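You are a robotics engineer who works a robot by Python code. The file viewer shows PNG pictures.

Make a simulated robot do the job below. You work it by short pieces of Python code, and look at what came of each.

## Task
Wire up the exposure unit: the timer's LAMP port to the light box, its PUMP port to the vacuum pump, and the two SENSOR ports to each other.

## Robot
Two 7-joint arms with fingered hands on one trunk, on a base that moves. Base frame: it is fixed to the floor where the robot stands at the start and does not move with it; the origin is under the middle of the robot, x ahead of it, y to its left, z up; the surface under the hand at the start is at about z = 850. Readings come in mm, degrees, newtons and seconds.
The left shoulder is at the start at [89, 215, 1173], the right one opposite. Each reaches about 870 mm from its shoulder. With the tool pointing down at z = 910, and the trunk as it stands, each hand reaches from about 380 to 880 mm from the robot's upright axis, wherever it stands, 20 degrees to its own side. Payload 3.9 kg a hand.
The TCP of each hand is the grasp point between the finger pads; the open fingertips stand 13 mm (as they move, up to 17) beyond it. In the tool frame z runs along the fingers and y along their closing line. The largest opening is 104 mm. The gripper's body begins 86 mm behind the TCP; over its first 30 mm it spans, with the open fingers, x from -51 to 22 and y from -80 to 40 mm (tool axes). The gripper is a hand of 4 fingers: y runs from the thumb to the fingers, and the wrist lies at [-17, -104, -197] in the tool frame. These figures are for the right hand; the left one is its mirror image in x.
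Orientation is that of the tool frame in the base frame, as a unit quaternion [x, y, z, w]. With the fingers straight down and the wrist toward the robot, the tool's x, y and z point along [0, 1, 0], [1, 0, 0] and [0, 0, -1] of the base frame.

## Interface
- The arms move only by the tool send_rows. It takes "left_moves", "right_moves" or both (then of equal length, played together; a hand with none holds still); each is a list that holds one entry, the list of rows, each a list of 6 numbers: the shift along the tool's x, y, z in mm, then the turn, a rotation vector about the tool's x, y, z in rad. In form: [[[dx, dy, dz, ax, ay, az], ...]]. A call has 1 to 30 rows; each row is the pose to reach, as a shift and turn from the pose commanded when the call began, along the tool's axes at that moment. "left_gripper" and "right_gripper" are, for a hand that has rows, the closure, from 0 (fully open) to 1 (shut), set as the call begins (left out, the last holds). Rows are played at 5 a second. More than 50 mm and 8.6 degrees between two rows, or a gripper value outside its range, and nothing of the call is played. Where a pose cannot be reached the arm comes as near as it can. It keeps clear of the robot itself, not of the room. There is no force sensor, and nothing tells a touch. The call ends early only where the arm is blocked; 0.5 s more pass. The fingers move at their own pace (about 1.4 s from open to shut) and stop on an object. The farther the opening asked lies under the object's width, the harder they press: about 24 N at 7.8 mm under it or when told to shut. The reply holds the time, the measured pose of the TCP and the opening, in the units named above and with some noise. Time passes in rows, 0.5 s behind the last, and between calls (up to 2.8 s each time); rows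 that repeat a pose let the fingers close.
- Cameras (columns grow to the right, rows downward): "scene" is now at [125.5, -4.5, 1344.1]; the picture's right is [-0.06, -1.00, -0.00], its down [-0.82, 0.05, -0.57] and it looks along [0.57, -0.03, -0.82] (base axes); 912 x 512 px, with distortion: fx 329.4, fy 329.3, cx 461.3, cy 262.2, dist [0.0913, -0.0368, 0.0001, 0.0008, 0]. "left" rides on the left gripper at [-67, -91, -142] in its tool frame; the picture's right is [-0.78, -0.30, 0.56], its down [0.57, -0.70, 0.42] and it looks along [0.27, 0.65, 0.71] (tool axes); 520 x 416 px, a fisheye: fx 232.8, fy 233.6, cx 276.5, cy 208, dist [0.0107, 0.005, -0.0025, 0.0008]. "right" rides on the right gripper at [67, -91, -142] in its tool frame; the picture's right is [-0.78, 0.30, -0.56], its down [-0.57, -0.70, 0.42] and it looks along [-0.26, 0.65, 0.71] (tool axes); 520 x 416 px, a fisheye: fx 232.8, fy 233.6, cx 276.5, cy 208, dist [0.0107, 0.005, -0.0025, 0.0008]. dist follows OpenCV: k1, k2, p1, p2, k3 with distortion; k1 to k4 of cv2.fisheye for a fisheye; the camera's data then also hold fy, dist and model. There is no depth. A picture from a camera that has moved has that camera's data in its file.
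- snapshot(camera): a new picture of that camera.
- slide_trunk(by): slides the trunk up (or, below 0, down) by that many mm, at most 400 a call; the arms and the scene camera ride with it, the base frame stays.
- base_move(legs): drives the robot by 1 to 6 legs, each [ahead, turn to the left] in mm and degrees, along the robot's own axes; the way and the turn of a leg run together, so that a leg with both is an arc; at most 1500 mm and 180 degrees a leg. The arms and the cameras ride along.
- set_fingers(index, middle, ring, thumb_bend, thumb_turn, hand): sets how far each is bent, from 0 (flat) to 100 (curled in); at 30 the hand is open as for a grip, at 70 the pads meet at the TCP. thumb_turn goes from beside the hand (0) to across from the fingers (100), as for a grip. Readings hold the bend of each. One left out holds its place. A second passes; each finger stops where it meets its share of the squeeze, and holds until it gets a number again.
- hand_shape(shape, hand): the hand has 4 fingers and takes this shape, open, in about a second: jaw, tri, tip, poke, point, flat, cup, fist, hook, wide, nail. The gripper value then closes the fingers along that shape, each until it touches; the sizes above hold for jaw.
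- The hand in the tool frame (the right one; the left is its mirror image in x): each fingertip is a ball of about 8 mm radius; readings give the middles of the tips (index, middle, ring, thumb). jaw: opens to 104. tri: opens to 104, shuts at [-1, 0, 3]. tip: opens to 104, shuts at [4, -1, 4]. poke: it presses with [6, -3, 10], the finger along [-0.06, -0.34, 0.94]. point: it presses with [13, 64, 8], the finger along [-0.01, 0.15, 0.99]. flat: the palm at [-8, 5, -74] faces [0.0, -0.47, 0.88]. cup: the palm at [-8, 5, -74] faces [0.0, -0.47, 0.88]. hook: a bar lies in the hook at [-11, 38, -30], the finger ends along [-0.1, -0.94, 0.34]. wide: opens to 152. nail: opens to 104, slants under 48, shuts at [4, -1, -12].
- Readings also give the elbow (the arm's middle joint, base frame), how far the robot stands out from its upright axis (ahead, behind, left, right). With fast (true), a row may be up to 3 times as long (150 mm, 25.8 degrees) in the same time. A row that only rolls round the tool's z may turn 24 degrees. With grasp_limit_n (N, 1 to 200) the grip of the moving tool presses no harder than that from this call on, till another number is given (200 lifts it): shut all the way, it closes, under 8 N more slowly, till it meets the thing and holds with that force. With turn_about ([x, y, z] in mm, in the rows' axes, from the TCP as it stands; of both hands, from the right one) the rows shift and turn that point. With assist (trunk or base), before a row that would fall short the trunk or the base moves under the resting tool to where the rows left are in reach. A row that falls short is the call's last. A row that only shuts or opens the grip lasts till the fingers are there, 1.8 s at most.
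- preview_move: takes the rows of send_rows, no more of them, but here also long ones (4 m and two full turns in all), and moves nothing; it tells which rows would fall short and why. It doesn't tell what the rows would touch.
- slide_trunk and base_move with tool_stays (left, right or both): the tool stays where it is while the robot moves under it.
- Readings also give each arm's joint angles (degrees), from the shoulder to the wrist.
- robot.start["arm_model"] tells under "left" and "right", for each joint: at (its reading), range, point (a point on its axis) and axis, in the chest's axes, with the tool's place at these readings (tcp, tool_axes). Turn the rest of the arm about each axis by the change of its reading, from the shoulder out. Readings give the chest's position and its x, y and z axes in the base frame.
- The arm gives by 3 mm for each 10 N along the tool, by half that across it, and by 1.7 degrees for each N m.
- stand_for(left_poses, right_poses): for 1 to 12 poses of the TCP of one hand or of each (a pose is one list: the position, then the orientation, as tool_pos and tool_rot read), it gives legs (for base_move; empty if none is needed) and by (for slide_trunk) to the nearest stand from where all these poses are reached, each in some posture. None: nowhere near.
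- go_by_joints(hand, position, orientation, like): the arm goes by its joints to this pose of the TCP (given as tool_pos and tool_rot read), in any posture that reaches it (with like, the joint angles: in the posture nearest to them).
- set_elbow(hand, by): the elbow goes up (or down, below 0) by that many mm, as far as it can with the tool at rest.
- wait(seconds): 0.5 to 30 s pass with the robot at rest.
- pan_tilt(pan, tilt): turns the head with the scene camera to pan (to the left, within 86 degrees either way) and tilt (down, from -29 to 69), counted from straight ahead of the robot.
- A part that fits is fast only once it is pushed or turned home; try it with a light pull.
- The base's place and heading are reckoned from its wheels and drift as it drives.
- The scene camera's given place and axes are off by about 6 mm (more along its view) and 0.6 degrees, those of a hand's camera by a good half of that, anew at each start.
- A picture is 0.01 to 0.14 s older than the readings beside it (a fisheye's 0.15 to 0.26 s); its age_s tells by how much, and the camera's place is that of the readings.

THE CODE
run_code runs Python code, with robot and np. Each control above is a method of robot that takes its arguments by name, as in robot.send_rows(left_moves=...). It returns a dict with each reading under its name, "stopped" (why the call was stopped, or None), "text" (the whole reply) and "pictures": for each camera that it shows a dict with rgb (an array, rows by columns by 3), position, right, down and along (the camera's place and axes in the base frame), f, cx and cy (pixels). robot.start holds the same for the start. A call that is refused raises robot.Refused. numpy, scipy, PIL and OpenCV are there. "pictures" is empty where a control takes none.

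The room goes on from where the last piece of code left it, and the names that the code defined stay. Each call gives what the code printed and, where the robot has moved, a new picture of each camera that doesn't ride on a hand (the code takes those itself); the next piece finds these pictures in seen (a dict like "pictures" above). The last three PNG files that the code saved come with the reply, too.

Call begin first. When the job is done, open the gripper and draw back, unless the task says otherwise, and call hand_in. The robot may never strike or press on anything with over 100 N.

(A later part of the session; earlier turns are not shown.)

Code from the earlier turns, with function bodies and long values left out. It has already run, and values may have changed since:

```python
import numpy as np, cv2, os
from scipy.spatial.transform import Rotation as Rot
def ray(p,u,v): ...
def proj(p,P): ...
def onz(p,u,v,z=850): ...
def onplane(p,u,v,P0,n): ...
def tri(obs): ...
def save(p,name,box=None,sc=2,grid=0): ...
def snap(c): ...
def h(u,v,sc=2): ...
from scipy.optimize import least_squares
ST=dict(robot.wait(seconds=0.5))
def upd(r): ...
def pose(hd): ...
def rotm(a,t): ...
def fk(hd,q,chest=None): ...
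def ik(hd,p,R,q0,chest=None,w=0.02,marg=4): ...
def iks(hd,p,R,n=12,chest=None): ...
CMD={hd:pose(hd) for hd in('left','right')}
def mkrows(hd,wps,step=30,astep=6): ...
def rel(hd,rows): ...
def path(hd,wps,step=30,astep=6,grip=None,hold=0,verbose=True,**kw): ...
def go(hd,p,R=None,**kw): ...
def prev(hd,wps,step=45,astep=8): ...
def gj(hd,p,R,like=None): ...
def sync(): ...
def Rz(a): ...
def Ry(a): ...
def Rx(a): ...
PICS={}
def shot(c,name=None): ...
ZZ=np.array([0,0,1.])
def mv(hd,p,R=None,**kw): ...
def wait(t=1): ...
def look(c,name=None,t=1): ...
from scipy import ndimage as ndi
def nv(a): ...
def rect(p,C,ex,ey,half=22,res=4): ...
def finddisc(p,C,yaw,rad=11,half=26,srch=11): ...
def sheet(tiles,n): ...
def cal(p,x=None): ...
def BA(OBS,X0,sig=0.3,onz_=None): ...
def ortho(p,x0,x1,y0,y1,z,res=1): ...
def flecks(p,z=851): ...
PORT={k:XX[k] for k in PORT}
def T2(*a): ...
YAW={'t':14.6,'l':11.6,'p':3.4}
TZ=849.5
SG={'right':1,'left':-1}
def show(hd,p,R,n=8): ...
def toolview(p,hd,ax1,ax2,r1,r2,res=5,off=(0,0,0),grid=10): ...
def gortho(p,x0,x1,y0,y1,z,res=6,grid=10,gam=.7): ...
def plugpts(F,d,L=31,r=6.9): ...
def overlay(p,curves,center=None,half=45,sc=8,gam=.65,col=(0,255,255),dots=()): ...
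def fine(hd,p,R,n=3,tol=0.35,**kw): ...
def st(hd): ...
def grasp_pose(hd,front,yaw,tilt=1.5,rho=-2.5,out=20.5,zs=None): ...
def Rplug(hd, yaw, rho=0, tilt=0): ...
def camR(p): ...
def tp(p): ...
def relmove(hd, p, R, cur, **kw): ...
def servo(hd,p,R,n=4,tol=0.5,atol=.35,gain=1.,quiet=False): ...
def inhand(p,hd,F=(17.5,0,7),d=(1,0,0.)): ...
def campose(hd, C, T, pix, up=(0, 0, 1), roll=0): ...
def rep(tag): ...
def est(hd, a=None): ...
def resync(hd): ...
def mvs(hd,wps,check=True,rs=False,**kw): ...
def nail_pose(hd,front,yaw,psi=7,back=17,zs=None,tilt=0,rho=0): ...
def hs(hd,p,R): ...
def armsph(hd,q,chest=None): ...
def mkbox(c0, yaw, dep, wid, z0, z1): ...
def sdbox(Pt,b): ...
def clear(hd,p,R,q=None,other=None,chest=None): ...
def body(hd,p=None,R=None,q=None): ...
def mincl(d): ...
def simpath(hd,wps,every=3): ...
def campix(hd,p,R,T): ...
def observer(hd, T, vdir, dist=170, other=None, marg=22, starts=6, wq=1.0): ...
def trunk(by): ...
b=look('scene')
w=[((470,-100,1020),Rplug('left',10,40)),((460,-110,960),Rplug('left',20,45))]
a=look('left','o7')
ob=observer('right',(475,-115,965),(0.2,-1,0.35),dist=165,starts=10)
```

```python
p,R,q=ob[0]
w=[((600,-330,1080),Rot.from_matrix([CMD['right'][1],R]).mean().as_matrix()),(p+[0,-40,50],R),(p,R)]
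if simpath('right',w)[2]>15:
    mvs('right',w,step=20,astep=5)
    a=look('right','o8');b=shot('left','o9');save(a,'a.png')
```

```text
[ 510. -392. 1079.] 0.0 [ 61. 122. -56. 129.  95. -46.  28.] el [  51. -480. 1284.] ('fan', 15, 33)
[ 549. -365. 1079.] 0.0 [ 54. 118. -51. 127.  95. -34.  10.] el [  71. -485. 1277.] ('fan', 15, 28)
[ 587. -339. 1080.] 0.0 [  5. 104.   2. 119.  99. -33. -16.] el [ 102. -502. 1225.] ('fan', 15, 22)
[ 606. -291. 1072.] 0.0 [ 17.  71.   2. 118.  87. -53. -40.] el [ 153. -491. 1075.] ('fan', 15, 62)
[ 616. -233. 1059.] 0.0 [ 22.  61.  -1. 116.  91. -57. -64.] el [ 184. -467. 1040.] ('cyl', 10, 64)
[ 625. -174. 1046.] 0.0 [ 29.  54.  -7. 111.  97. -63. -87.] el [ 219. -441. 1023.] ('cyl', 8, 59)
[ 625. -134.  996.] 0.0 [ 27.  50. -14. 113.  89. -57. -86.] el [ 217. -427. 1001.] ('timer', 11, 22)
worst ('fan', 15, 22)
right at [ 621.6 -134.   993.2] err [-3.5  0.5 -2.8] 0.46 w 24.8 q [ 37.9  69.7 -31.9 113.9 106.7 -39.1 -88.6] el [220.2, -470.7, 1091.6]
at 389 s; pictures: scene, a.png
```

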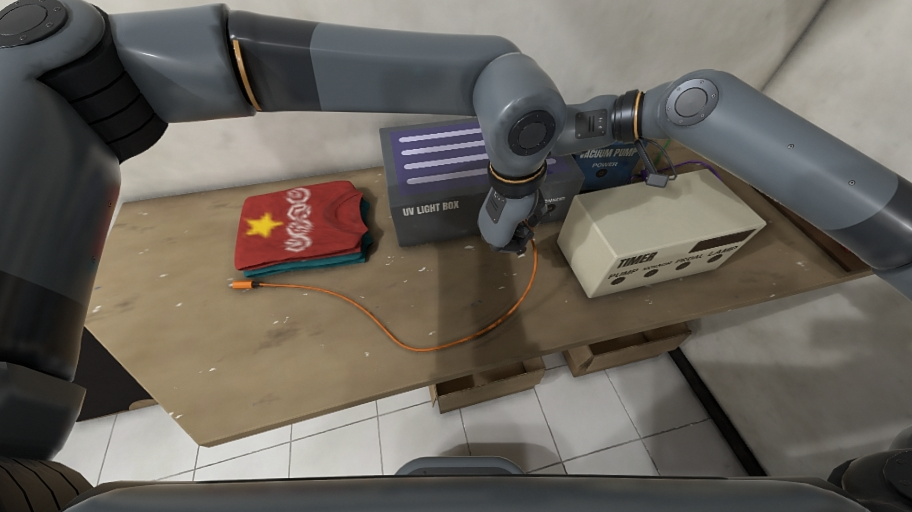

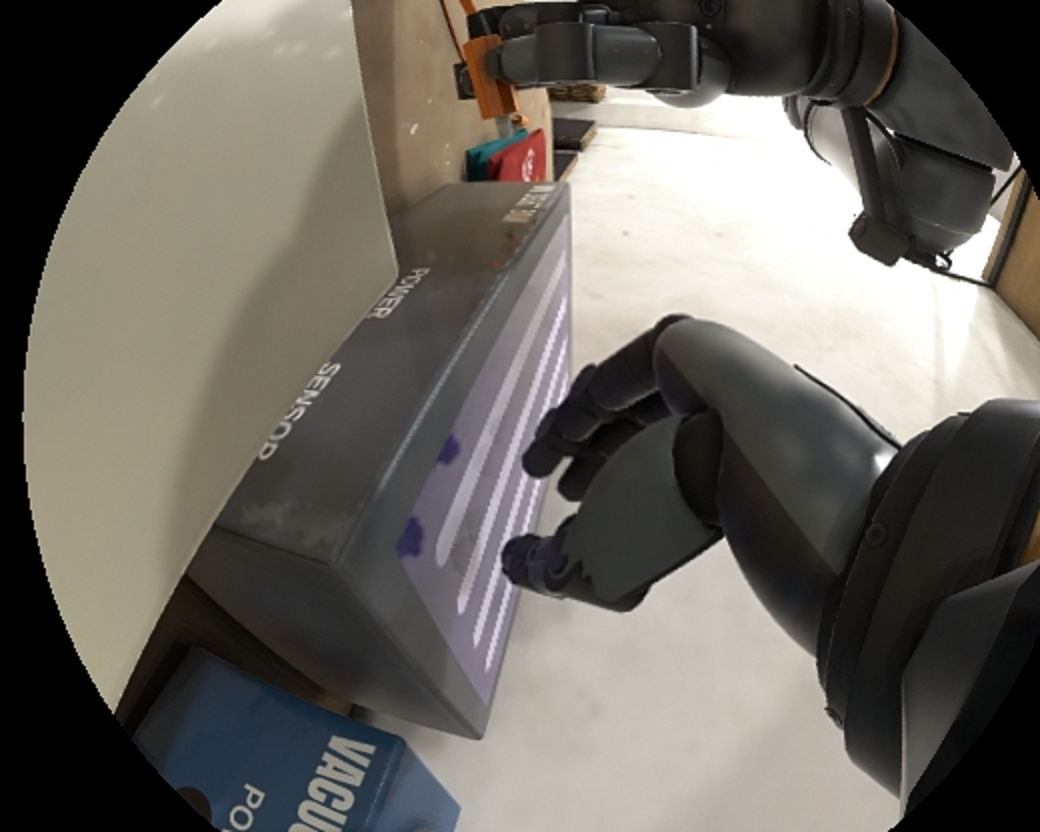

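```python
def rays(p,uv):
    uv=np.asarray(uv,float);x=(uv[:,0]-p['cx'])/p['f'];y=(uv[:,1]-p['cy'])/p['fy'];k=p['dist']
    if p['model']=='fisheye':
        td=np.hypot(x,y);th=td.copy()
        for _ in range(15): th=td/(1+k[0]*th**2+k[1]*th**4+k[2]*th**6+k[3]*th**8)
        d=np.stack([np.sin(th)*x/np.maximum(td,1e-9),np.sin(th)*y/np.maximum(td,1e-9),np.cos(th)],1)
    else:
        K=np.array([[p['f'],0,p['cx']],[0,p['fy'],p['cy']],[0,0,1.]]);xy=cv2.undistortPointsIter(uv[:,None],K,np.array(k,float),None,None,(3,50,1e-9))[:,0];d=np.c_[xy,np.ones(len(xy))]
    d=d@np.stack([p['right'],p['down'],p['along']]);return d/np.linalg.norm(d,axis=1)[:,None]
def score(rgb,col):
    r,g,b=[rgb[...,i].astype(float) for i in range(3)];S=r+g+b+30
    return {'o':((r-b)/S-.16)/(.46-.16),'g':((g-(r+b)/2)/S-.02)/(.2-.02),'p':(((r+b)/2-g)/S+.0)/(.17-.0)}[col]
LB=30.5
def edgepts(p,F,d,col,thr=.5):
    q=cal(p);c=proj(q,F-15*d);hf=int(30*q['f']/np.linalg.norm(F-q['position']))+4;sc=6;u0=int(c[0]-hf);v0=int(c[1]-hf)
    M=np.array([[sc,0,(.5-u0)*sc-.5],[0,sc,(.5-v0)*sc-.5]],float)
    im=cv2.warpAffine(p['rgb'].astype(np.float32),M,(2*hf*sc,2*hf*sc),flags=cv2.INTER_CUBIC)
    m=(ndi.gaussian_filter(score(im,col),2)>thr).astype(np.uint8)
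    pts=np.vstack([c_[:,0] for c_ in cv2.findContours(m,cv2.RETR_LIST,cv2.CHAIN_APPROX_NONE)[0] if len(c_)>60])[::4]
    return (pts-M[:,2])/sc
def sdray(o,D,F,d,r,L=LB):
    t0=D@(F-L/2*d-o);T=t0[:,None]+np.arange(-22,22.1,.4)[None];Pt=o+T[...,None]*D[:,None]-(F-L/2*d)
    ax=Pt@d;rad=np.sqrt(np.maximum((Pt**2).sum(-1)-ax**2,0));a=np.abs(ax)-L/2;b=rad-r
    return (np.hypot(np.maximum(a,0),np.maximum(b,0))+np.minimum(np.maximum(a,b),0)).min(1)
def fitplug(pics,F,d,col,excl={},tips={},r0=6.5,thr=.5,gate=(3,1.6,1.1),draw=True,half=36,fixz=None):
    # pics: pictures whose camera data are in one frame; tips: picture index -> pixel of the pin's end
    F=np.array(F,float);d=np.array(d,float);d/=np.linalg.norm(d);qs=[cal(p) for p in pics]
    E=[edgepts(p,F,d,col,thr) for p in pics]
    for i,bs in excl.items():
        for u0,v0,u1,v1 in bs: E[i]=E[i][~((E[i][:,0]>u0)&(E[i][:,0]<u1)&(E[i][:,1]>v0)&(E[i][:,1]<v1))]
    D=[rays(q,e) for q,e in zip(qs,E)];a=np.cross(d,[.1,.2,1]);a/=np.linalg.norm(a);b=np.cross(d,a);C0=F-LB/2*d
    def un(x): dd=d+x[3]*a+x[4]*b;dd/=np.linalg.norm(dd);return C0+x[:3]+LB/2*dd,dd
    x=np.zeros(5+len(pics))
    for g in gate:
        Fx,dx=un(x);K=[np.abs(sdray(q['position'],Di,Fx,dx,r0+x[5+i]))<g for i,(q,Di) in enumerate(zip(qs,D))]
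        def f(x):
            Fx,dx=un(x);res=[sdray(q['position'],Di[k],Fx,dx,r0+x[5+i])/.35 for i,(q,Di,k) in enumerate(zip(qs,D,K))]
            for i,uv in tips.items(): o,dr=ray(qs[i],*uv);v=Fx+9.3*dx-o;res.append((v-(v@dr)*dr)/.12)
            if fixz is not None: res.append([(Fx[2]-fixz)/.05,dx[2]/.005])
            return np.r_[np.concatenate(res),x[5:]/.15,x[:3]/8,x[3:5]/.3]
        x=least_squares(f,x,loss='cauchy',x_scale=[1,1,1,.05,.05]+[1]*len(pics),diff_step=None,max_nfev=30).x
    Fx,dx=un(x);ims=[]
    if draw:
        for i,p in enumerate(pics):
            hf=max(16,int(half*qs[i]['f']/np.linalg.norm(Fx-qs[i]['position'])/1.3));sc=max(2,int(round(300/hf)))
            im=overlay(p,plugpts(Fx,dx,LB,r0+x[5+i]),center=Fx-10*dx,half=hf,sc=sc);c=proj(qs[i],Fx-10*dx);u0=int(c[0]-hf);v0=int(c[1]-hf)
            for e,k in zip(E[i],K[i]): cv2.circle(im,(int((e[0]-u0+.5)*sc),int((e[1]-v0+.5)*sc)),1,(0,255,0) if k else (255,0,0),-1)
            ims.append(cv2.resize(im,(600,600)))
    return Fx,dx,(np.hstack(ims) if draw else None),x[5:]
def intool(p,F,d):
    hd=p['cam'];t,R=tp(p);m=np.array([SG[hd],1,1]);f=m*(R.T@(F-t));dd=m*(R.T@d)
    with np.printoptions(precision=2): print('in tool F',f,'yaw to thumb',round(np.degrees(np.arctan2(-dd[1],dd[0])),1),'pitch down',round(np.degrees(np.arcsin(dd[2])),1))
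    return f,dd
def fromtool(T,hd,f,dd): m=np.array([SG[hd],1,1]);return T[0]+T[1]@(m*f),T[1]@(m*dd)
F,d=fromtool(tp(PICS['o9']),'left',np.array([21,-6,-8.]),np.array([.96,-.28,0]))
F,d,im,rb=fitplug([PICS['o9'],PICS['o8']],F,d,'o');print(F,d,rb);HF,HD=intool(PICS['o9'],F,d);save(im,'a.png',sc=1.2)
```

```text
[ 478.  -100.6  968.7] [0.9 0.1 0.3] [-0.6 -0.5]
in tool F [22.29 -5.6  -7.46] yaw to thumb 19.9 pitch down -3.8
at 389 s; pictures: a.png
```

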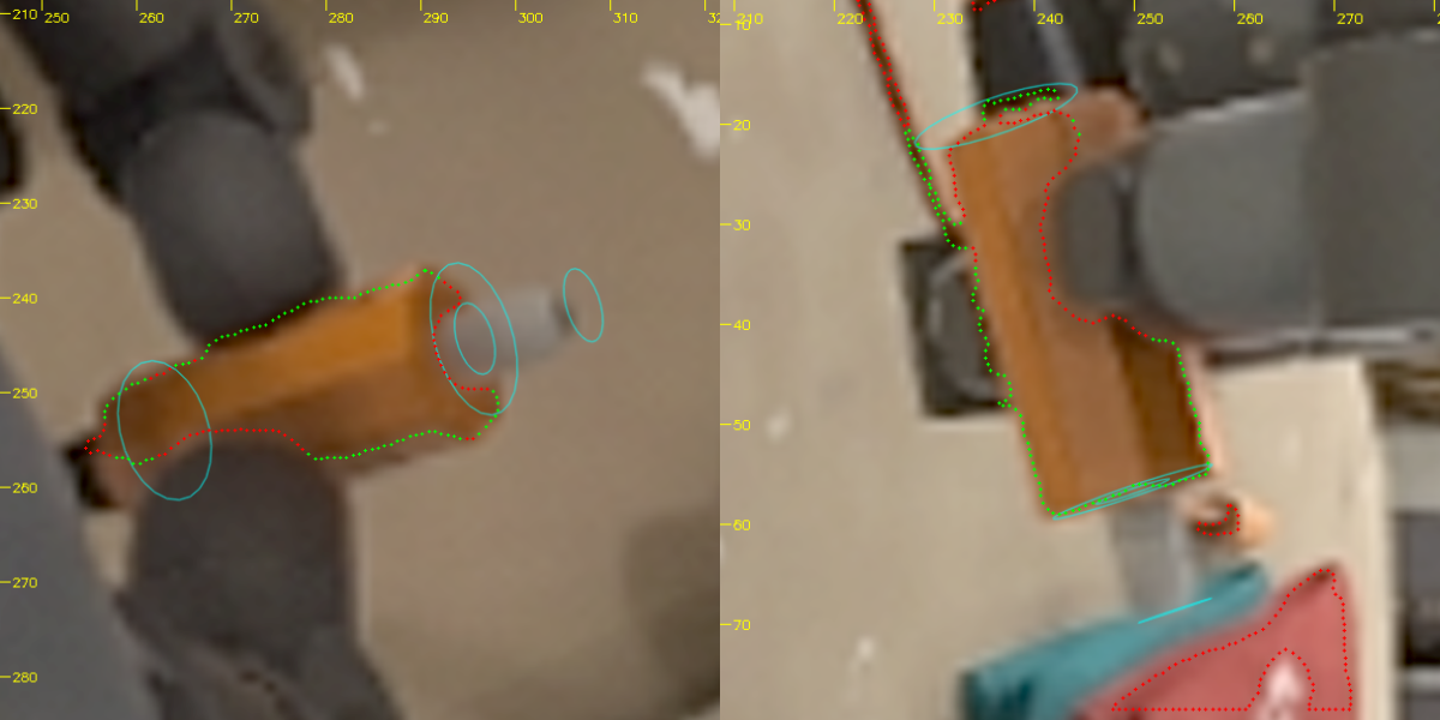

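```python
def shifted(p,v):
    q=dict(p);q['position']=p['position']+v;return q
def fitplug(pics,F,d,col,excl={},tips={},r0=6.5,thr=.3,gate=(3,1.6,1.1),draw=True,half=36,fixz=None,so=0.8):
    # pics[0] gives the frame; the other cameras may shift by about so mm; tips: picture index -> pixel of the pin's end
    F=np.array(F,float);d=np.array(d,float);d/=np.linalg.norm(d);qs=[cal(p) for p in pics];n=len(pics)
    E=[edgepts(p,F,d,col,thr) for p in pics]
    for i,bs in excl.items():
        for u0,v0,u1,v1 in bs: E[i]=E[i][~((E[i][:,0]>u0)&(E[i][:,0]<u1)&(E[i][:,1]>v0)&(E[i][:,1]<v1))]
    D=[rays(q,e) for q,e in zip(qs,E)];a=np.cross(d,[.1,.2,1]);a/=np.linalg.norm(a);b=np.cross(d,a);C0=F-LB/2*d
    def un(x): dd=d+x[3]*a+x[4]*b;dd/=np.linalg.norm(dd);return C0+x[:3]+LB/2*dd,dd,np.r_[0,0,0,x[5+n:]].reshape(-1,3)
    x=np.zeros(5+n+3*(n-1))
    for g in gate:
        Fx,dx,O=un(x);K=[np.abs(sdray(q['position']+O[i],Di,Fx,dx,r0+x[5+i]))<g for i,(q,Di) in enumerate(zip(qs,D))]
        def f(x):
            Fx,dx,O=un(x);res=[sdray(q['position']+O[i],Di[k],Fx,dx,r0+x[5+i])/.4 for i,(q,Di,k) in enumerate(zip(qs,D,K))]
            for i,uv in tips.items(): o,dr=ray(qs[i],*uv);v=Fx+9.*dx-o-O[i];res.append(np.tile((v-(v@dr)*dr)/.5,12))
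            if fixz is not None: res.append(np.tile([(Fx[2]-fixz)/.2,dx[2]/.02],20))
            return np.r_[np.concatenate(res),np.tile(x[5:5+n]/.6,4),x[:3]/8,x[3:5]/.3,np.tile(x[5+n:]/so/1.2,4)]
        x=least_squares(f,x,loss='cauchy',x_scale=[1,1,1,.05,.05]+[1]*(len(x)-5),max_nfev=30).x
    Fx,dx,O=un(x);ims=[]
    if draw:
        for i,p in enumerate(pics):
            p=shifted(p,O[i]);q=cal(p)
            hf=max(16,int(half*q['f']/np.linalg.norm(Fx-q['position'])/1.3));sc=max(2,int(round(300/hf)))
            im=overlay(p,plugpts(Fx,dx,LB,r0+x[5+i]),center=Fx-10*dx,half=hf,sc=sc);c=proj(q,Fx-10*dx);u0=int(c[0]-hf);v0=int(c[1]-hf)
            for e,k in zip(E[i],K[i]): cv2.circle(im,(int((e[0]-u0+.5)*sc),int((e[1]-v0+.5)*sc)),1,(0,255,0) if k else (255,0,0),-1)
            ims.append(cv2.resize(im,(600,600)))
    with np.printoptions(precision=2): print('F',Fx,'yaw',round(np.degrees(np.arctan2(dx[1],dx[0])),1),'up',round(np.degrees(np.arcsin(dx[2])),1),'r',r0+x[5:5+n],'shift',O[1:])
    return Fx,dx,(np.hstack(ims) if draw else None),O
F,d=fromtool(tp(PICS['o9']),'left',np.array([20,-6,-8.]),np.array([.96,-.28,0]))
F,d,im,O=fitplug([PICS['o9'],PICS['o8']],F,d,'o',excl={1:[(200,0,231,34),(200,55,300,100)]},tips={0:(304,242.3),1:(252.5,68.5)});HF,HD=intool(PICS['o9'],F,d);save(im,'a.png',sc=1.2)
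```

```text
F [ 475.93 -101.1   968.54] yaw 7.9 up 13.1 r [6.54 6.45] shift [[-2.5  -0.39  0.22]]
in tool F [20.13 -5.36 -7.53] yaw to thumb 17.8 pitch down -0.7
at 389 s; pictures: a.png
```

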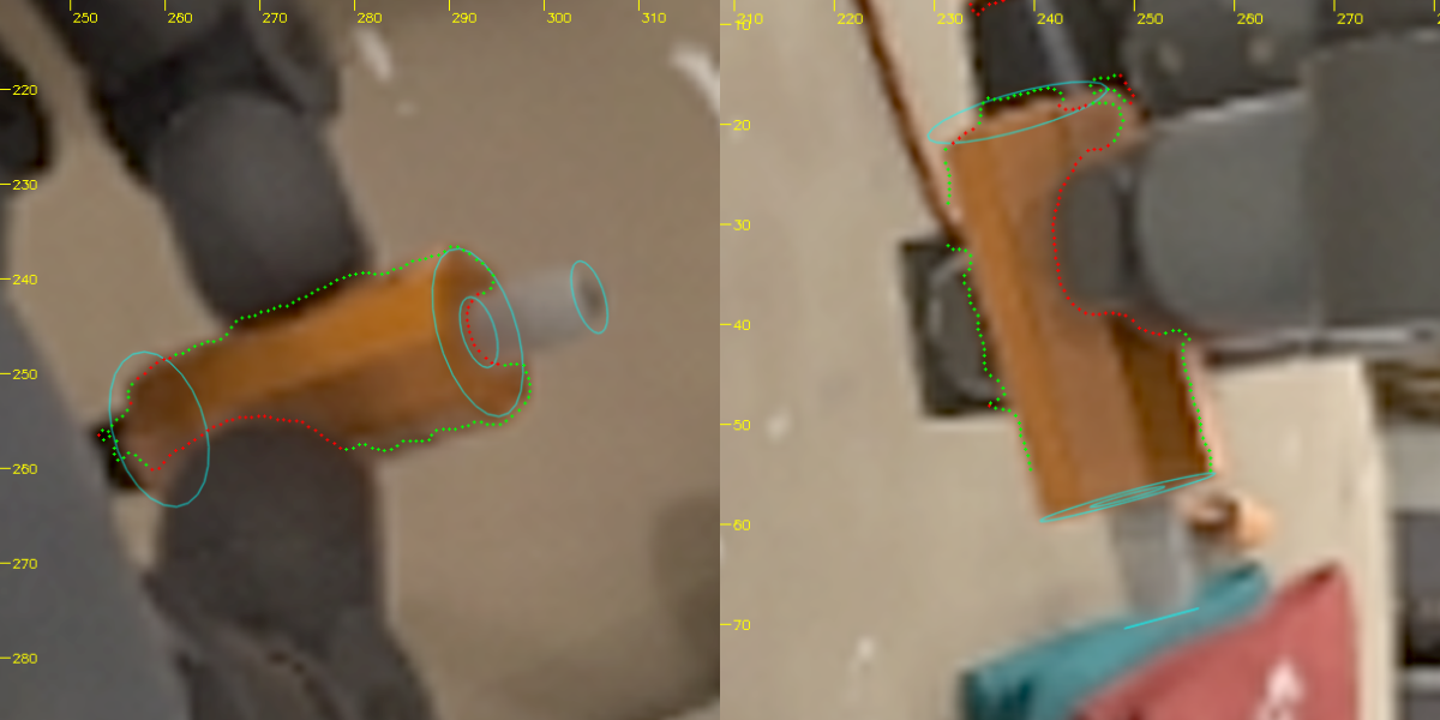

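```python
p=shifted(PICS['o8'],O[1]);t,R=tp(PICS['o9'])
e1=np.cross(d,np.cross(ZZ,d));e1/=np.linalg.norm(e1);e2=np.cross(e1,d)
Tm=t+R@np.array([-10,-45,-45]);print((Tm-F)@e1,(Tm-F)@e2,(cal(p)['position']-F)@d)
cu=[np.array([F+k*d+e2*((Tm-F)@e2)+e1*s_ for s_ in range(-10,120,5)]) for k in(-5,0,5,10,15)]
cu+=[np.array([F+k*d+e2*((Tm-F)@e2)+e1*s_ for k in(-20,20)]) for s_ in(30,63,73)]
save(overlay(p,cu,center=F+55*e1,half=85,sc=6),'a.png',sc=1)
```

```text
55.24209608126353 -4.1137900637615425 10.53911966830748
at 389 s; pictures: a.png
```

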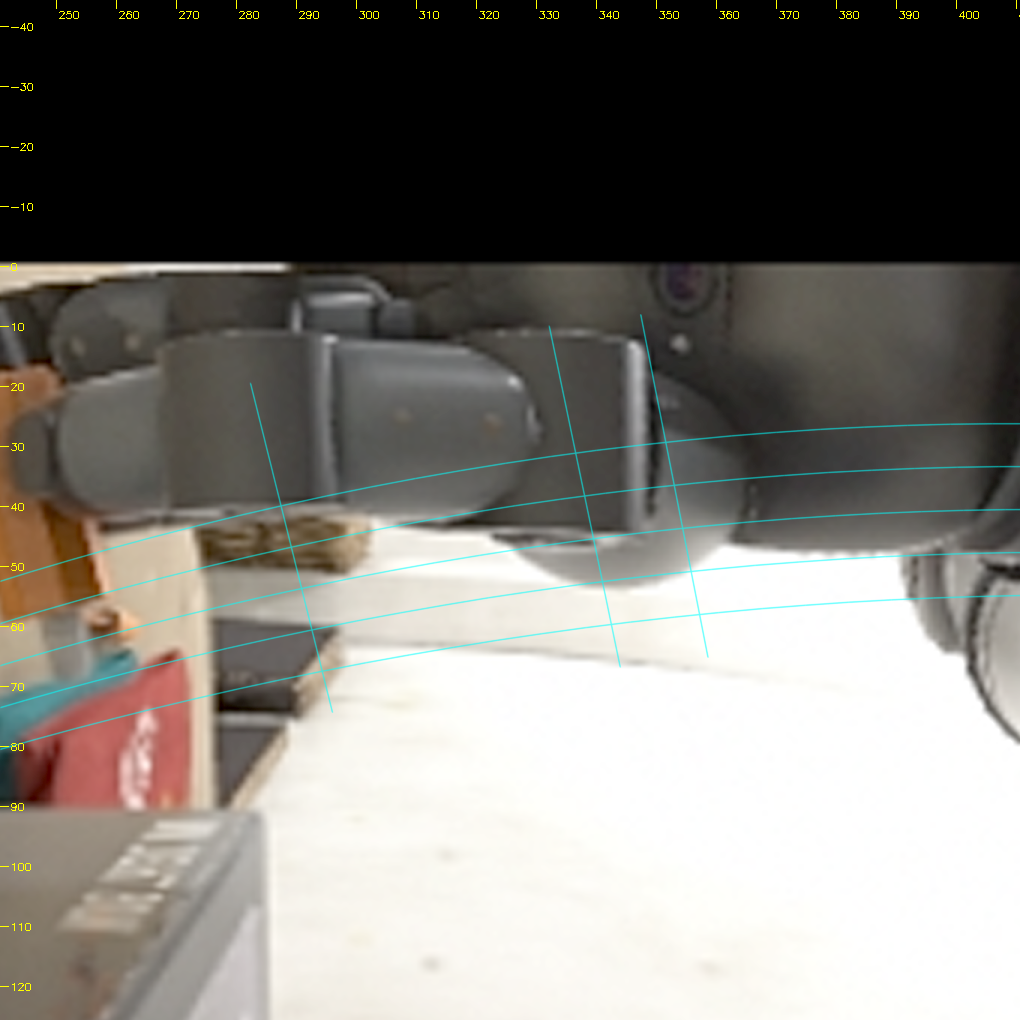

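```python
w=[((440,-70,930),Rplug('left',0,20)),((435,-50,880),Rplug('left',-15,0)),((435,-50,856),Rplug('left',-15,0))]
simpath('left',w)
mvs('left',w,step=10,astep=4);resync('left');mv('left',(435,-50,848),None,step=3)
go('left',CMD['left'][0],grip=0.77,hold=6,verbose=False);st('left')
go('left',CMD['left'][0]+[0,0,6],step=3,verbose=False)
a=look('left','o10');b=shot('right','o11')
F,d=fromtool(tp(a),'left',HF+[0,0,6],HD)
F,d,im,O=fitplug([a],F,d,'o',fixz=TZ+6);save(im,'a.png',sc=1.2);intool(a,F,d)
```

```text
[ 455. -100.  952.] 0.0 [103.  37. -92.  94. -74.  73.  -1.] el [ 365.  262. 1252.] ('other', 11, 47)
[440. -70. 930.] 0.0 [ 111.   28. -102.   88.  -69.   83.  -16.] el [ 360.  211. 1278.] ('other', 11, 14)
[436. -55. 892.] 0.0 [ 115.   17. -109.   84.  -72.   88.  -23.] el [ 355.  153. 1274.] ('other', 11, 21)
[435. -50. 856.] 0.0 [ 112.   11. -111.   81.  -76.   89.  -23.] el [ 357.  132. 1249.] ('table', 10, -8)
worst ('table', 10, -8)
left at [434.4 -47.5 855.4] err [-0.6  2.5 -0.6] 0.54 w 6.0 q [ 101.6   14.  -101.4   80.6  -88.    97.9  -22. ] el [373.5, 158.1, 1211.1]
left at [435.  -50.1 848. ] err [ 0.  -0.1  0. ] 0.08 w 6.4 q [ 100.9   13.  -101.8   79.3  -88.3   97.5  -22.1] el [372.4, 155.2, 1205.5]
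left [434.  -50.6 846.4] w 23.6 [[-9.0, 19.0, -11.9], [10.7, -3.8, -46.5], [30.1, -6.6, -54.5], [-1.1, -20.2, -12.6]] [72.0, 93.0, 95.0, 50.0, 100.0]
F [450.5  -63.65 855.5 ] yaw -36.4 up 0.0 r [6.16] shift []
in tool F [18.3  -7.59 -2.66] yaw to thumb 21.6 pitch down -0.3
at 398 s; pictures: scene, a.png
```

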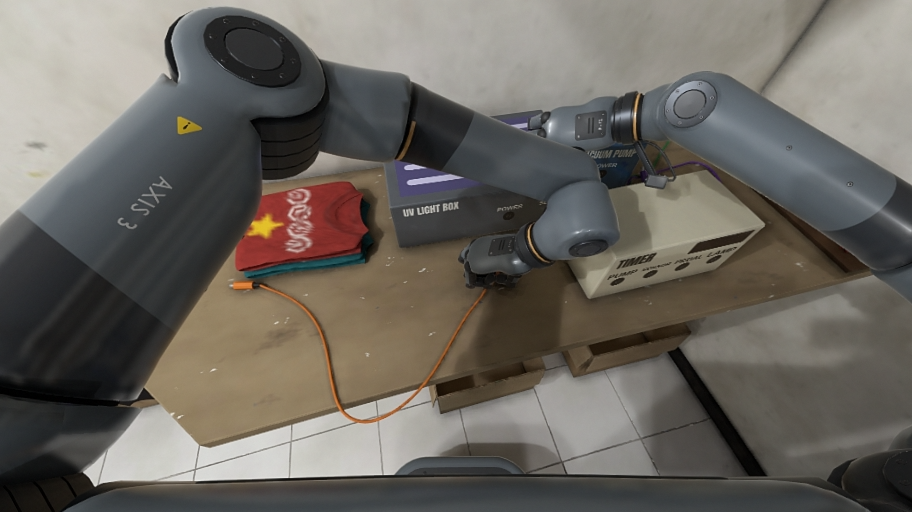

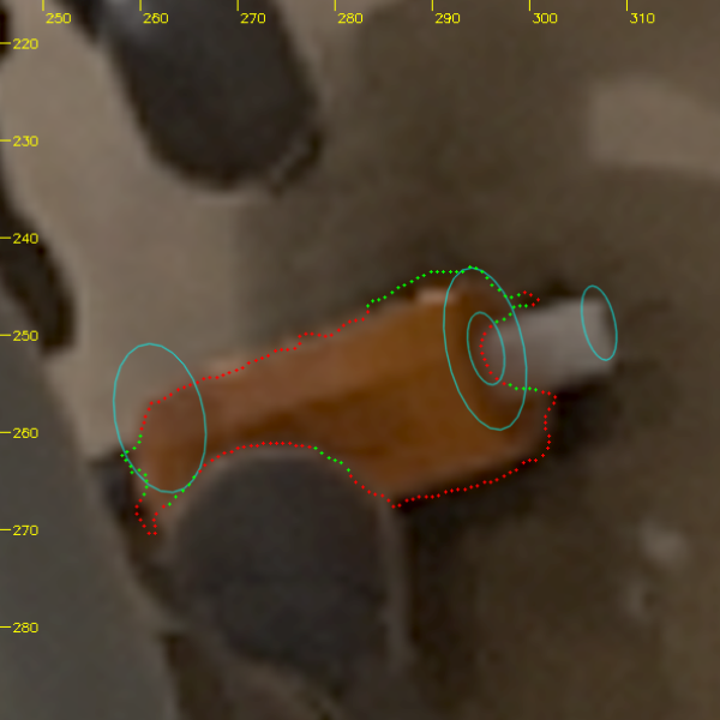

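```python
q=cal(a);Fm=onz(q,296.6,253.3,TZ+6);Tm=onz(q,307,249.5,TZ+6);Rm=onz(q,263,263.8,TZ+6);d=(Tm-Rm)/np.linalg.norm(Tm-Rm);print(Fm,Tm,Rm,np.linalg.norm(Tm-Rm))
F,d,im,O=fitplug([a],Fm,d,'o',fixz=TZ+6,thr=.42,gate=(1.5,1.1),tips={0:(307,249.5)});intool(a,F,d)
yaw=np.degrees(np.arctan2(d[1],d[0]))
def nail_pose(hd,front,yaw,psi=9,back=22.5,zs=None,tilt=0,rho=0):
    zs=TZ if zs is None else zs
    R=Rplug(hd,yaw-SG[hd]*psi,rho,tilt)
    c=np.array([front[0],front[1],zs+6.])-nv(yaw)*back
    return c-R@np.array([SG[hd]*4.3,-0.7,-8.]),R
pg,Rg=nail_pose('left',F,yaw);print(pg,tp(a)[0])
CMD['left']=tp(a);mv('left',pg+[0,0,5],Rg,step=3,astep=2,verbose=False)
b=look('left');im2=overlay(b,inhand(b,'left',(26.5,-4.2,-3),(.988,-.156,0)),half=37)
save(np.hstack([im,cv2.resize(im2,(600,600))]),'a.png',sc=1.2)
```

```text
[450.2 -65.5 855.5] [457.7 -69.7 855.5] [424.1 -49.9 855.5] 38.97632482506723
F [449.99 -65.64 855.5 ] yaw -27.8 up 0.2 r [6.99] shift []
in tool F [18.31 -9.64 -2.67] yaw to thumb 12.9 pitch down -0.5
[426.2 -53.1 847.5] [434.8 -51.6 853. ]
at 400 s; pictures: scene, a.png
```

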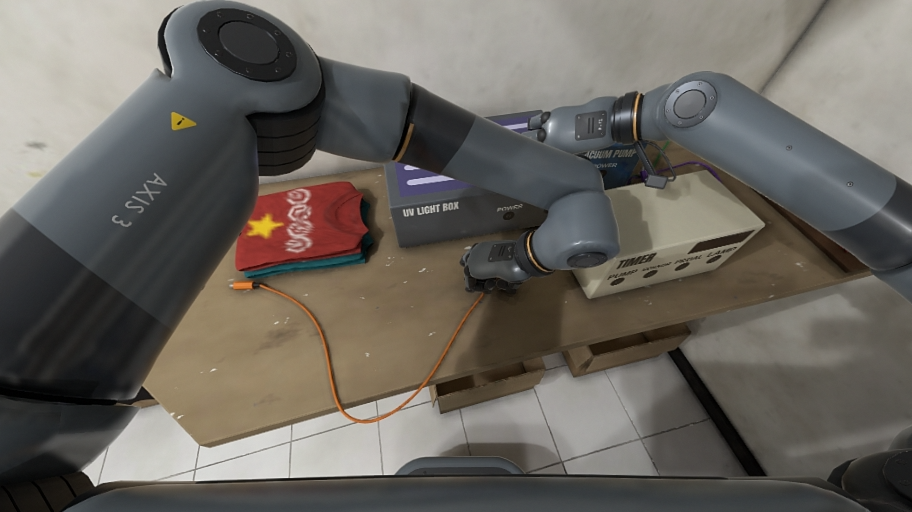

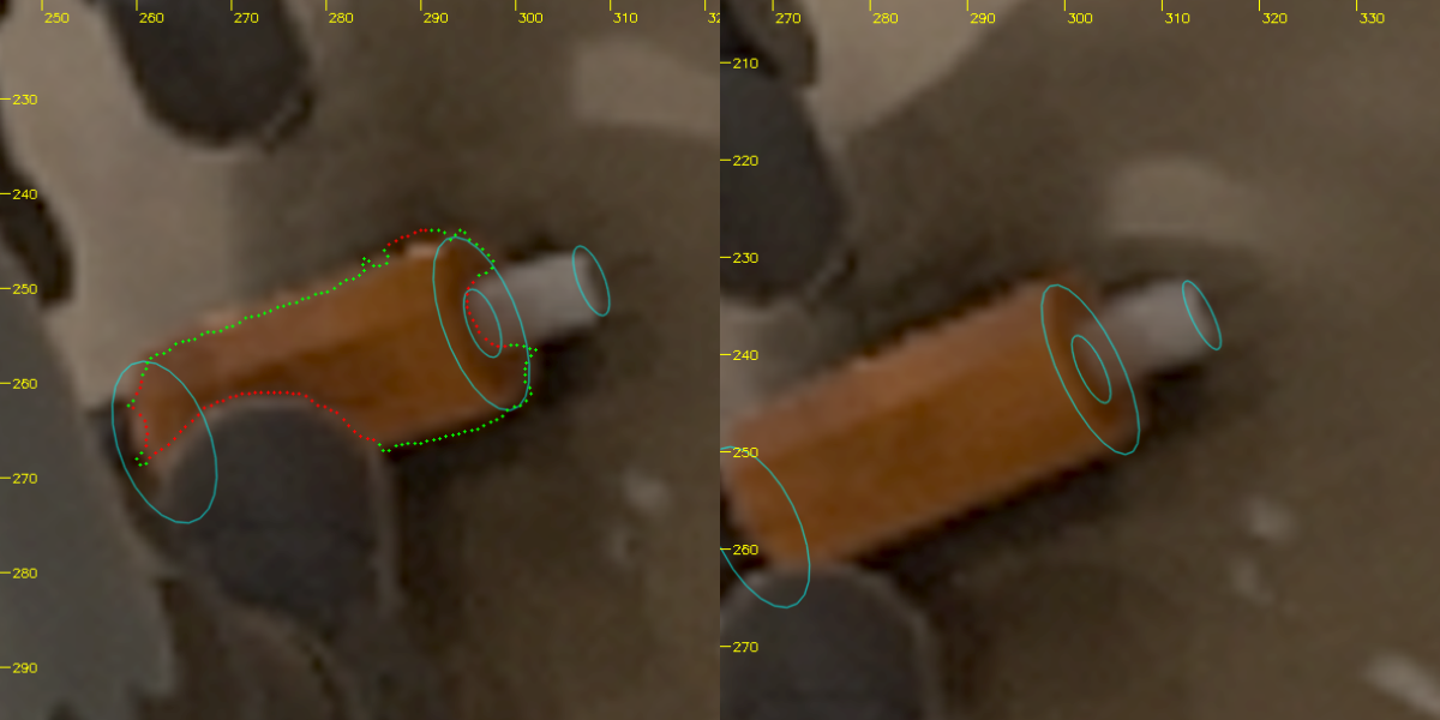

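```python
go('left',pg+1.0*nv(yaw)+0.7*nv(yaw+90)+[0,0,-2.5],Rg,step=3,verbose=False)
go('left',CMD['left'][0],grip=1.0,hold=10,verbose=False,grasp_limit_n=5);st('left')
go('left',CMD['left'][0]+[0,0,36],step=6,verbose=False);st('left')
go('left',CMD['left'][0],grip=1.0,hold=5,verbose=False,grasp_limit_n=8);st('left')
resync('left')
w=[((445,-80,930),Rplug('left',0,25)),((470,-115,955),Rplug('left',18,55,-8))]
mvs('left',w,step=10,astep=4);st('left')
a=look('left','o12');b=shot('right','o13')
F,d=fromtool(tp(a),'left',np.array([26,-6.5,-7.5]),np.array([.975,-.22,0]))
save(np.hstack([overlay(x,plugpts(F,d),center=F-8*d,half=36,sc=10) for x in(a,b)]),'a.png',sc=1)
```

```text
left [428.7 -52.2 846.9] w 8.6 [[-7.6, 8.7, -11.1], [11.2, -3.2, -55.1], [29.7, -5.7, -62.0], [-0.9, -16.5, -14.4]] [75.0, 99.0, 100.0, 50.0, 100.0]
left [427.8 -52.  879.9] w 8.6 [[-7.6, 8.7, -11.1], [11.2, -3.2, -55.1], [29.7, -5.7, -62.0], [-0.9, -16.3, -12.8]] [75.0, 99.0, 100.0, 50.0, 100.0]
left [427.9 -52.  879.9] w 6.1 [[-7.7, 7.4, -10.4], [10.9, -3.7, -57.3], [30.5, -5.8, -64.0], [0.9, -14.6, -12.9]] [75.0, 100.0, 100.0, 50.0, 100.0]
left at [ 473.  -114.7  956.4] err [3.  0.3 1.4] 0.3 w 5.6 q [ 86.6  42.9 -79.9  96.  -78.4  65.2  -9.8] el [366.7, 315.5, 1187.7]
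left [ 473.  -114.7  956.4] w 5.6 [[-7.7, 7.4, -10.4], [10.9, -3.7, -57.3], [30.5, -5.8, -64.0], [-0.1, -15.3, -12.3]] [75.0, 100.0, 100.0, 50.0, 100.0]
at 412 s; pictures: scene, a.png
```

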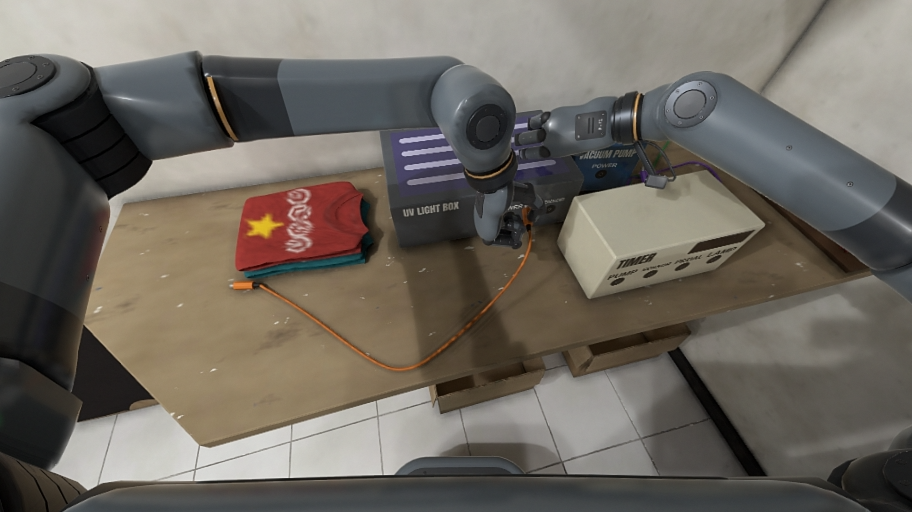

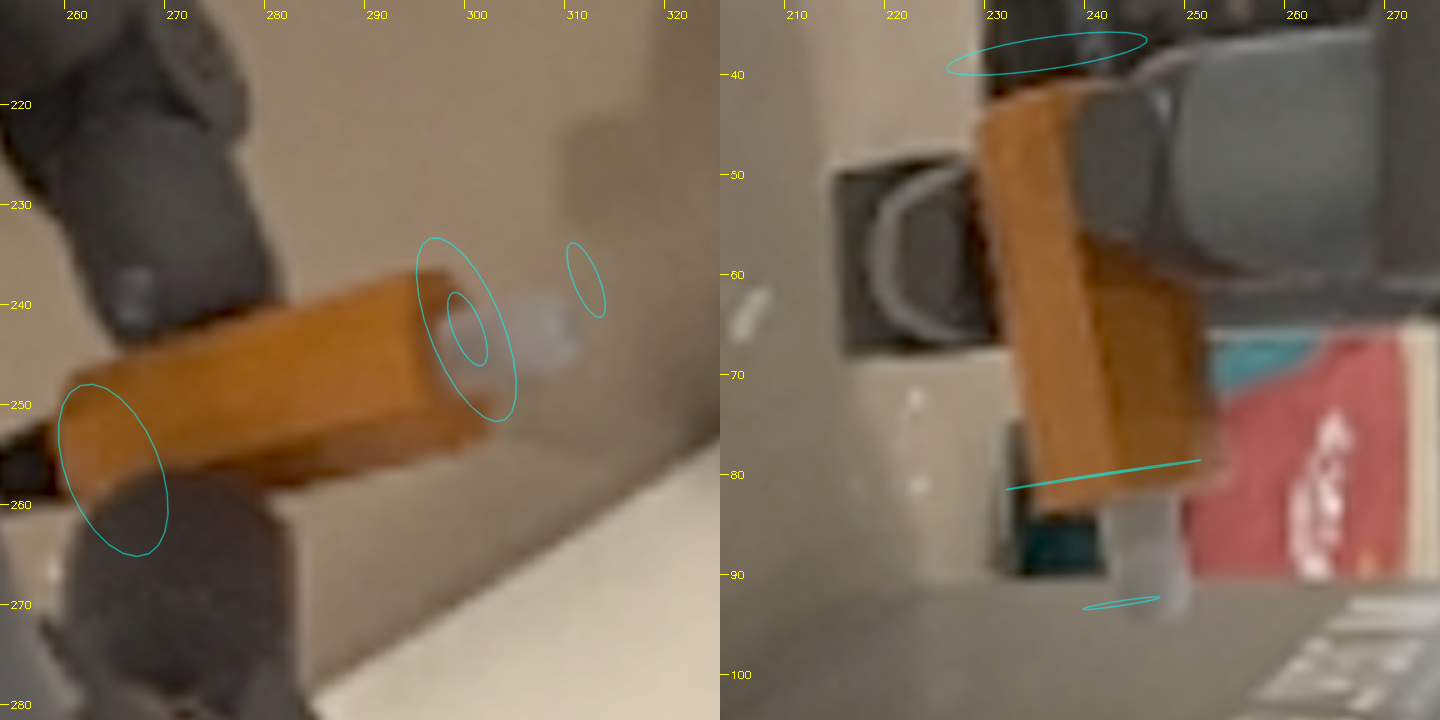

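```python
F,d=fromtool(tp(a),'left',np.array([24,-8,-7.5]),np.array([.96,-.28,0]))
def pre(p,F,uv,d):
    # shift the camera so that the model's pin end falls on the marked pixel
    o,dr=ray(cal(p),*uv);v=F+9*d-o;return shifted(p,v-(v@dr)*dr)
b2=pre(b,F,(246.5,94),d);print(b2['position']-b['position'])
F,d,im,O=fitplug([a,b2],F,d,'o',tips={0:(309.5,242.7),1:(246.5,94)},so=1.5,gate=(2,1.3,1.1));HF,HD=intool(a,F,d);save(im,'a.png',sc=1.2)
def insert_pose(hd,port,gap,rho,HF,HD,dyaw=0):
    # tool pose with the plug's shoulder gap mm before the face, rolled by rho about the plug
    m=np.array([SG[hd],1,1]);n=nv(YAW[port[0]]+dyaw);dt=m*HD;Rt=Rot.align_vectors([[SG[hd],0,0],[0,0,1]],[dt,[0,0,1]],weights=[1e6,1])[0].as_matrix()
    R=Rplug(hd,YAW[port[0]]+dyaw,rho)@Rt
    return PORT[port]-gap*nv(YAW[port[0]])-R@(m*HF),R
pi,Ri=insert_pose('left','lSENS',12,58,HF,HD);ql,e=ik('left',pi,Ri,ST['left_joint angles']);print(pi,ql,e)
ot=body('left',pi,Ri,ql)
ob=observer('right',PORT['lSENS']-5*nv(11.6),(0.02,-1,0.45),dist=150,other=ot,starts=10,marg=18)
ob2=observer('right',PORT['lSENS']-5*nv(11.6),(-0.1,-0.45,1),dist=160,other=ot,starts=10,marg=18)
```

```text
[-3.1 -0.1 -0.8]
F [ 493.57 -107.47  967.08] yaw -1.3 up 11.3 r [6.65 6.92] shift [[-0.18 -1.32  1.65]]
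in tool F [23.96 -8.23 -8.74] yaw to thumb 20.4 pitch down 1.4
[ 530.7 -185.6  893.9] [ 81.6  23.9 -81.6  68.4 -72.   61.7 -10.1] 0.0005248395493506534
65.3 [  33.   47.   -2.   87.  122.  -75. -116.] tcp [ 648. -197. 1033.] uv [123. 134.] dist 216 [ 0.02 -0.86  0.51] ('timer', 11, 10)
65.4 [  33.   58.  -13.   94.  123.  -64. -125.] tcp [ 649. -196. 1013.] uv [176. 111.] dist 216 [ 0.02 -0.86  0.51] ('timer', 11, 9)
65.5 [  29.   60.  -13.  101.  115.  -57. -132.] tcp [ 653. -198. 1011.] uv [218.  89.] dist 216 [ 0.02 -0.86  0.51] ('timer', 11, 10)
8.9 [ 54.  63. -43. 100.  93. -52. -61.] tcp [ 674. -152.  991.] uv [102. 170.] dist 189 [-0.1  -0.42  0.9 ] ('light', 10, 17)
8.9 [ 54.  63. -43. 100.  93. -52. -61.] tcp [ 674. -152.  991.] uv [102. 170.] dist 189 [-0.1  -0.42  0.9 ] ('light', 10, 17)
8.9 [ 54.  63. -43. 100.  93. -52. -61.] tcp [ 674. -152.  991.] uv [102. 170.] dist 189 [-0.1  -0.42  0.9 ] ('light', 10, 17)
at 412 s; pictures: a.png
```

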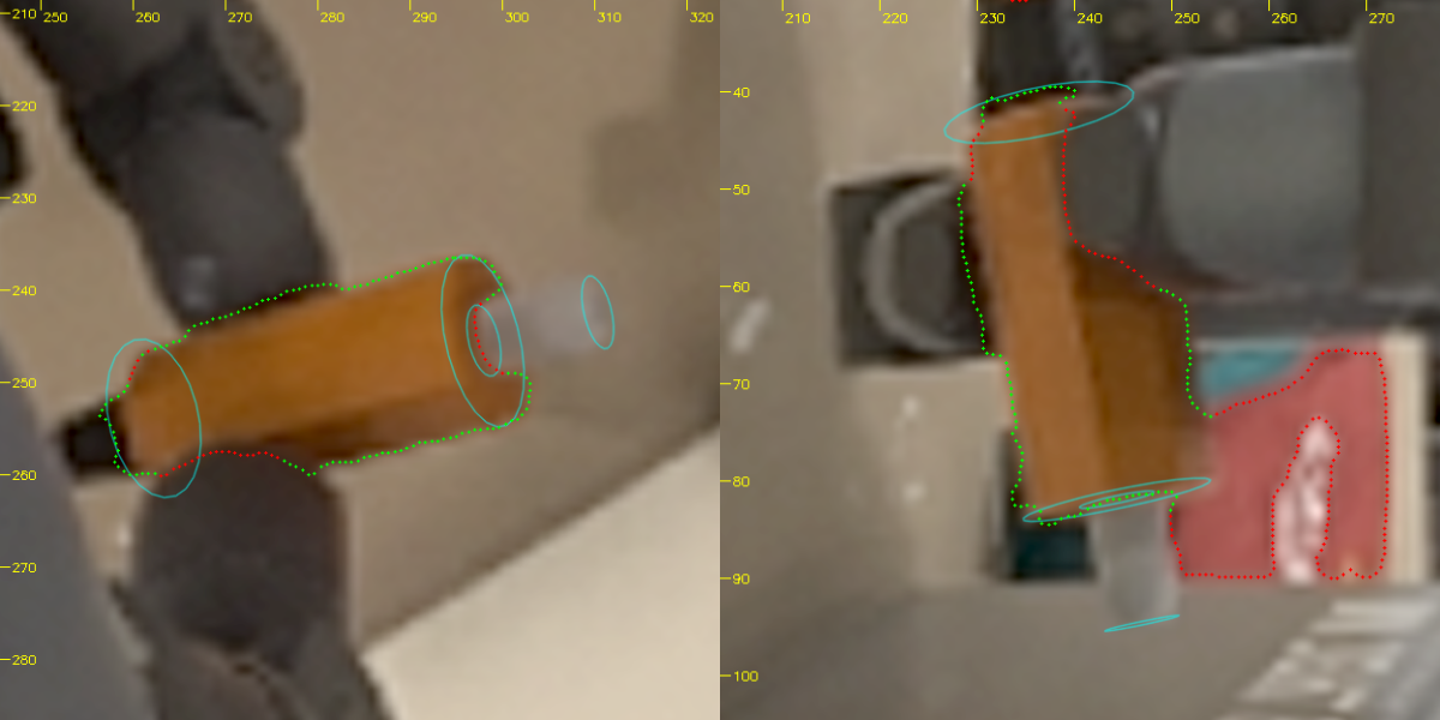

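```python
def facetdir(p,F,d,s0=-28,s1=-2,wmax=8.5,rng=9):
    # turn d within the picture so that the body's edges run along it; returns the normal of the plane that holds the axis
    q=cal(p);C=F+d*(s0+s1)/2;v=C-q['position'];v/=np.linalg.norm(v);w=np.cross(v,d);w/=np.linalg.norm(w);G=p['rgb'].astype(np.float32).mean(2)
    S,W=np.meshgrid(np.arange(s0,s1,.3)-(s0+s1)/2,np.arange(-wmax,wmax,.15));an=np.arange(-rng,rng+.01,.25);sc=[]
    for a_ in an:
        dd=d+np.tan(np.radians(a_))*w;uv=proj(q,C+S.reshape(-1,1)*dd+W.reshape(-1,1)*w)
        I=ndi.map_coordinates(G,[uv[:,1],uv[:,0]],order=3,mode='nearest').reshape(S.shape);g=np.gradient(I,axis=0);g=np.sign(g)*np.abs(g)**.6
        sc.append((np.abs(g.mean(1))**3).sum())
    sc=np.array(sc);a_=an[sc.argmax()];dd=d+np.tan(np.radians(a_))*w;n=np.cross(v,dd);print('  facet turn',a_,'peak',round(sc.max()/np.median(sc),2))
    return n/np.linalg.norm(n)
def dirfrom(ns,d0):
    d=np.linalg.svd(np.array(ns))[2][-1];return d*np.sign(d@d0)
ns=[facetdir(a,F,d,-20,-3),facetdir(shifted(b2,O[1]),F,d,-20,-2)];d2=dirfrom(ns,d);HF,HD=intool(a,F,d2)
p,R,q=ob2[0]
w=[(CMD['right'][0]+[20,-10,30],None),(p+[0,0,25],R),(p,R)]
if simpath('right',w)[2]>12: mvs('right',w,step=15,astep=4)
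c=look('right','i0');save(c,'a.png')
```

```text
facet turn -0.75 peak 1.38
  facet turn 0.75 peak 1.83
in tool F [23.96 -8.23 -8.74] yaw to thumb 19.5 pitch down 1.6
[ 635. -139. 1011.] 0.0 [ 33.  59. -20. 111.  98. -51. -87.] el [ 226. -448. 1044.] ('timer', 11, 37)
[ 664. -150. 1020.] 0.0 [ 44.  57. -27. 104.  90. -58. -68.] el [ 265. -432. 1070.] ('light', 10, 45)
[ 674. -152.  991.] 0.0 [ 49.  58. -35. 100.  88. -57. -61.] el [ 277. -427. 1083.] ('light', 10, 17)
worst ('light', 10, 17)
right at [ 673.4 -151.   987.4] err [-0.7  1.4 -3.9] 0.64 w 24.8 q [ 55.3  63.3 -44.6 100.2  94.3 -51.  -61.1] el [278.8, -436.4, 1120.3]
at 416 s; pictures: scene, a.png
```

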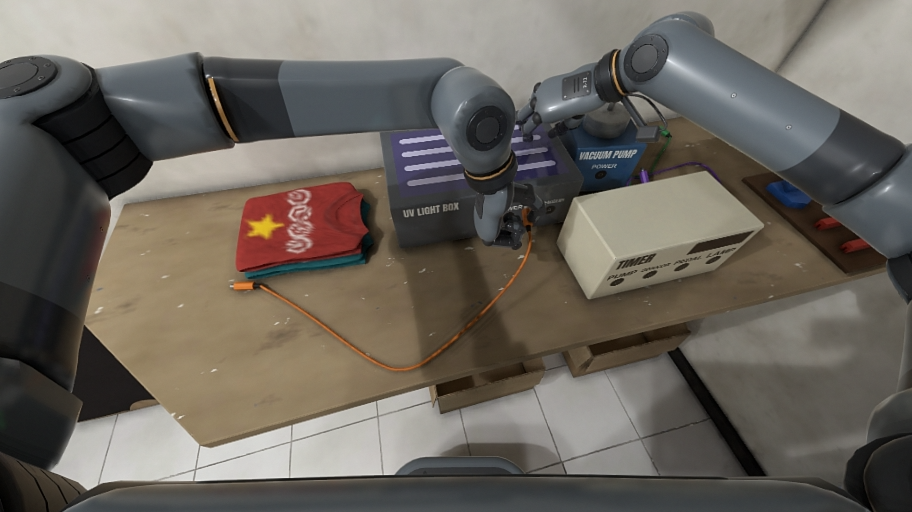

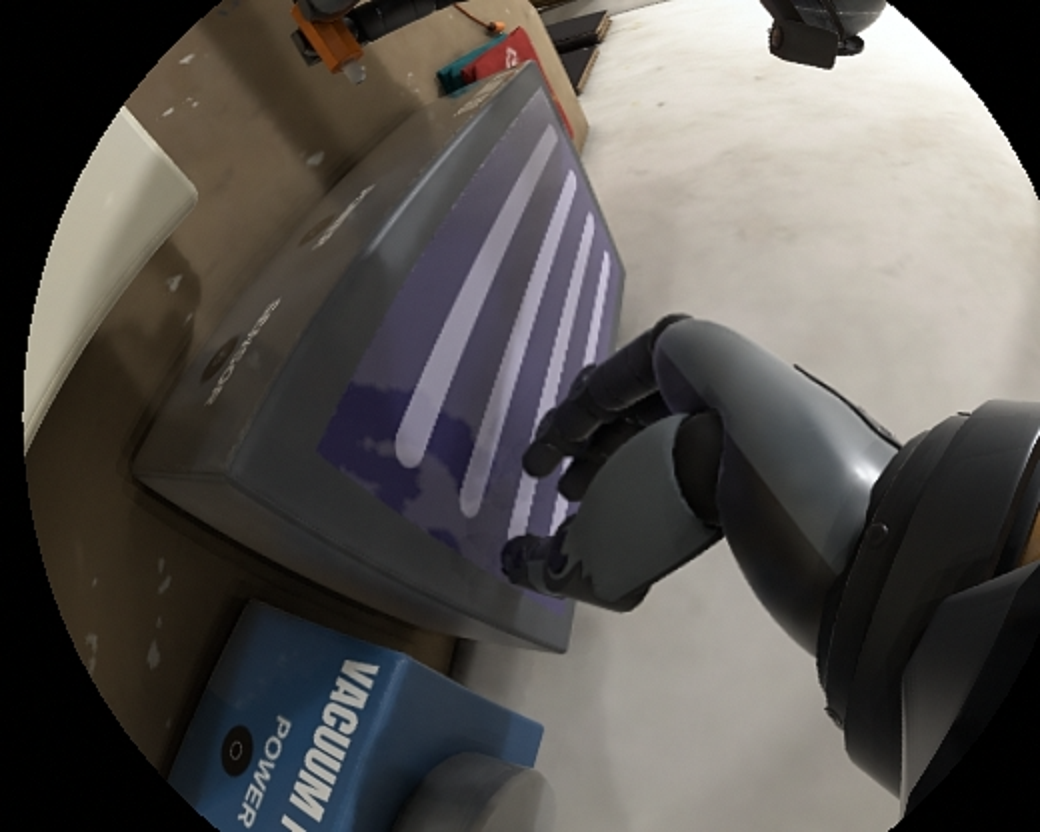

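```python
resync('left');resync('right')
nl=nv(11.6);ul=nv(101.6)
pi,Ri=insert_pose('left','lSENS',16,58,HF,HD)
w=[(pi+50*ul-15*nl+[0,0,25],Ri),(pi+35*ul,Ri)]
simpath('left',w+[(pi+8*nl,Ri)],2)
mvs('left',w,step=8,astep=3);st('left')
a=look('left');c=shot('right');b=shot('scene')
F,d=fromtool(tp(a),'left',HF,HD)
def portcurves(n):
    t=np.radians(np.arange(0,361,15))[:,None];u=nv(YAW[n[0]]+90);return [PORT[n]+r*(np.cos(t)*u+np.sin(t)*ZZ) for r in(11.2,3.3)]
save(np.hstack([overlay(c,plugpts(F,d)+portcurves('lSENS'),center=(F+PORT['lSENS'])/2,half=75,sc=5),overlay(b,plugpts(F,d)+portcurves('lSENS'),center=(F+PORT['lSENS'])/2,half=37,sc=10)[:740,:740].repeat(1,0)[np.r_[0:740,[739]*10]]]),'a.png',sc=1);save(a,'b.png')
```

```text
[ 482. -123.  944.] 0.0 [ 86.  41. -82.  92. -76.  63.  -9.] el [ 366.  306. 1184.] ('timer', 9, 50)
[ 502. -140.  918.] 0.0 [ 81.  36. -81.  84. -74.  61.  -6.] el [ 371.  289. 1153.] ('light', 7, 24)
[ 520. -152.  893.] 0.0 [ 80.  31. -81.  77. -74.  61.  -9.] el [ 373.  270. 1136.] ('light', 7, 5)
[ 535. -185.  893.] 0.0 [ 81.  24. -82.  68. -73.  62. -11.] el [ 378.  233. 1134.] ('light', 7, -3)
worst ('light', 7, -3)
left at [ 517.7 -150.9  892.5] err [-2.1  1.1 -1. ] 0.24 w 6.7 q [ 79.8  31.1 -81.5  77.3 -74.4  60.9  -8.7] el [371.2, 268.7, 1134.0]
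left [ 517.7 -150.9  892.5] w 6.7 [[-8.5, 7.5, -11.6], [10.9, -3.7, -57.3], [30.5, -5.8, -64.0], [0.0, -15.7, -11.6]] [75.0, 100.0, 100.0, 50.0, 100.0]
at 421 s; pictures: scene, a.png, b.png
```

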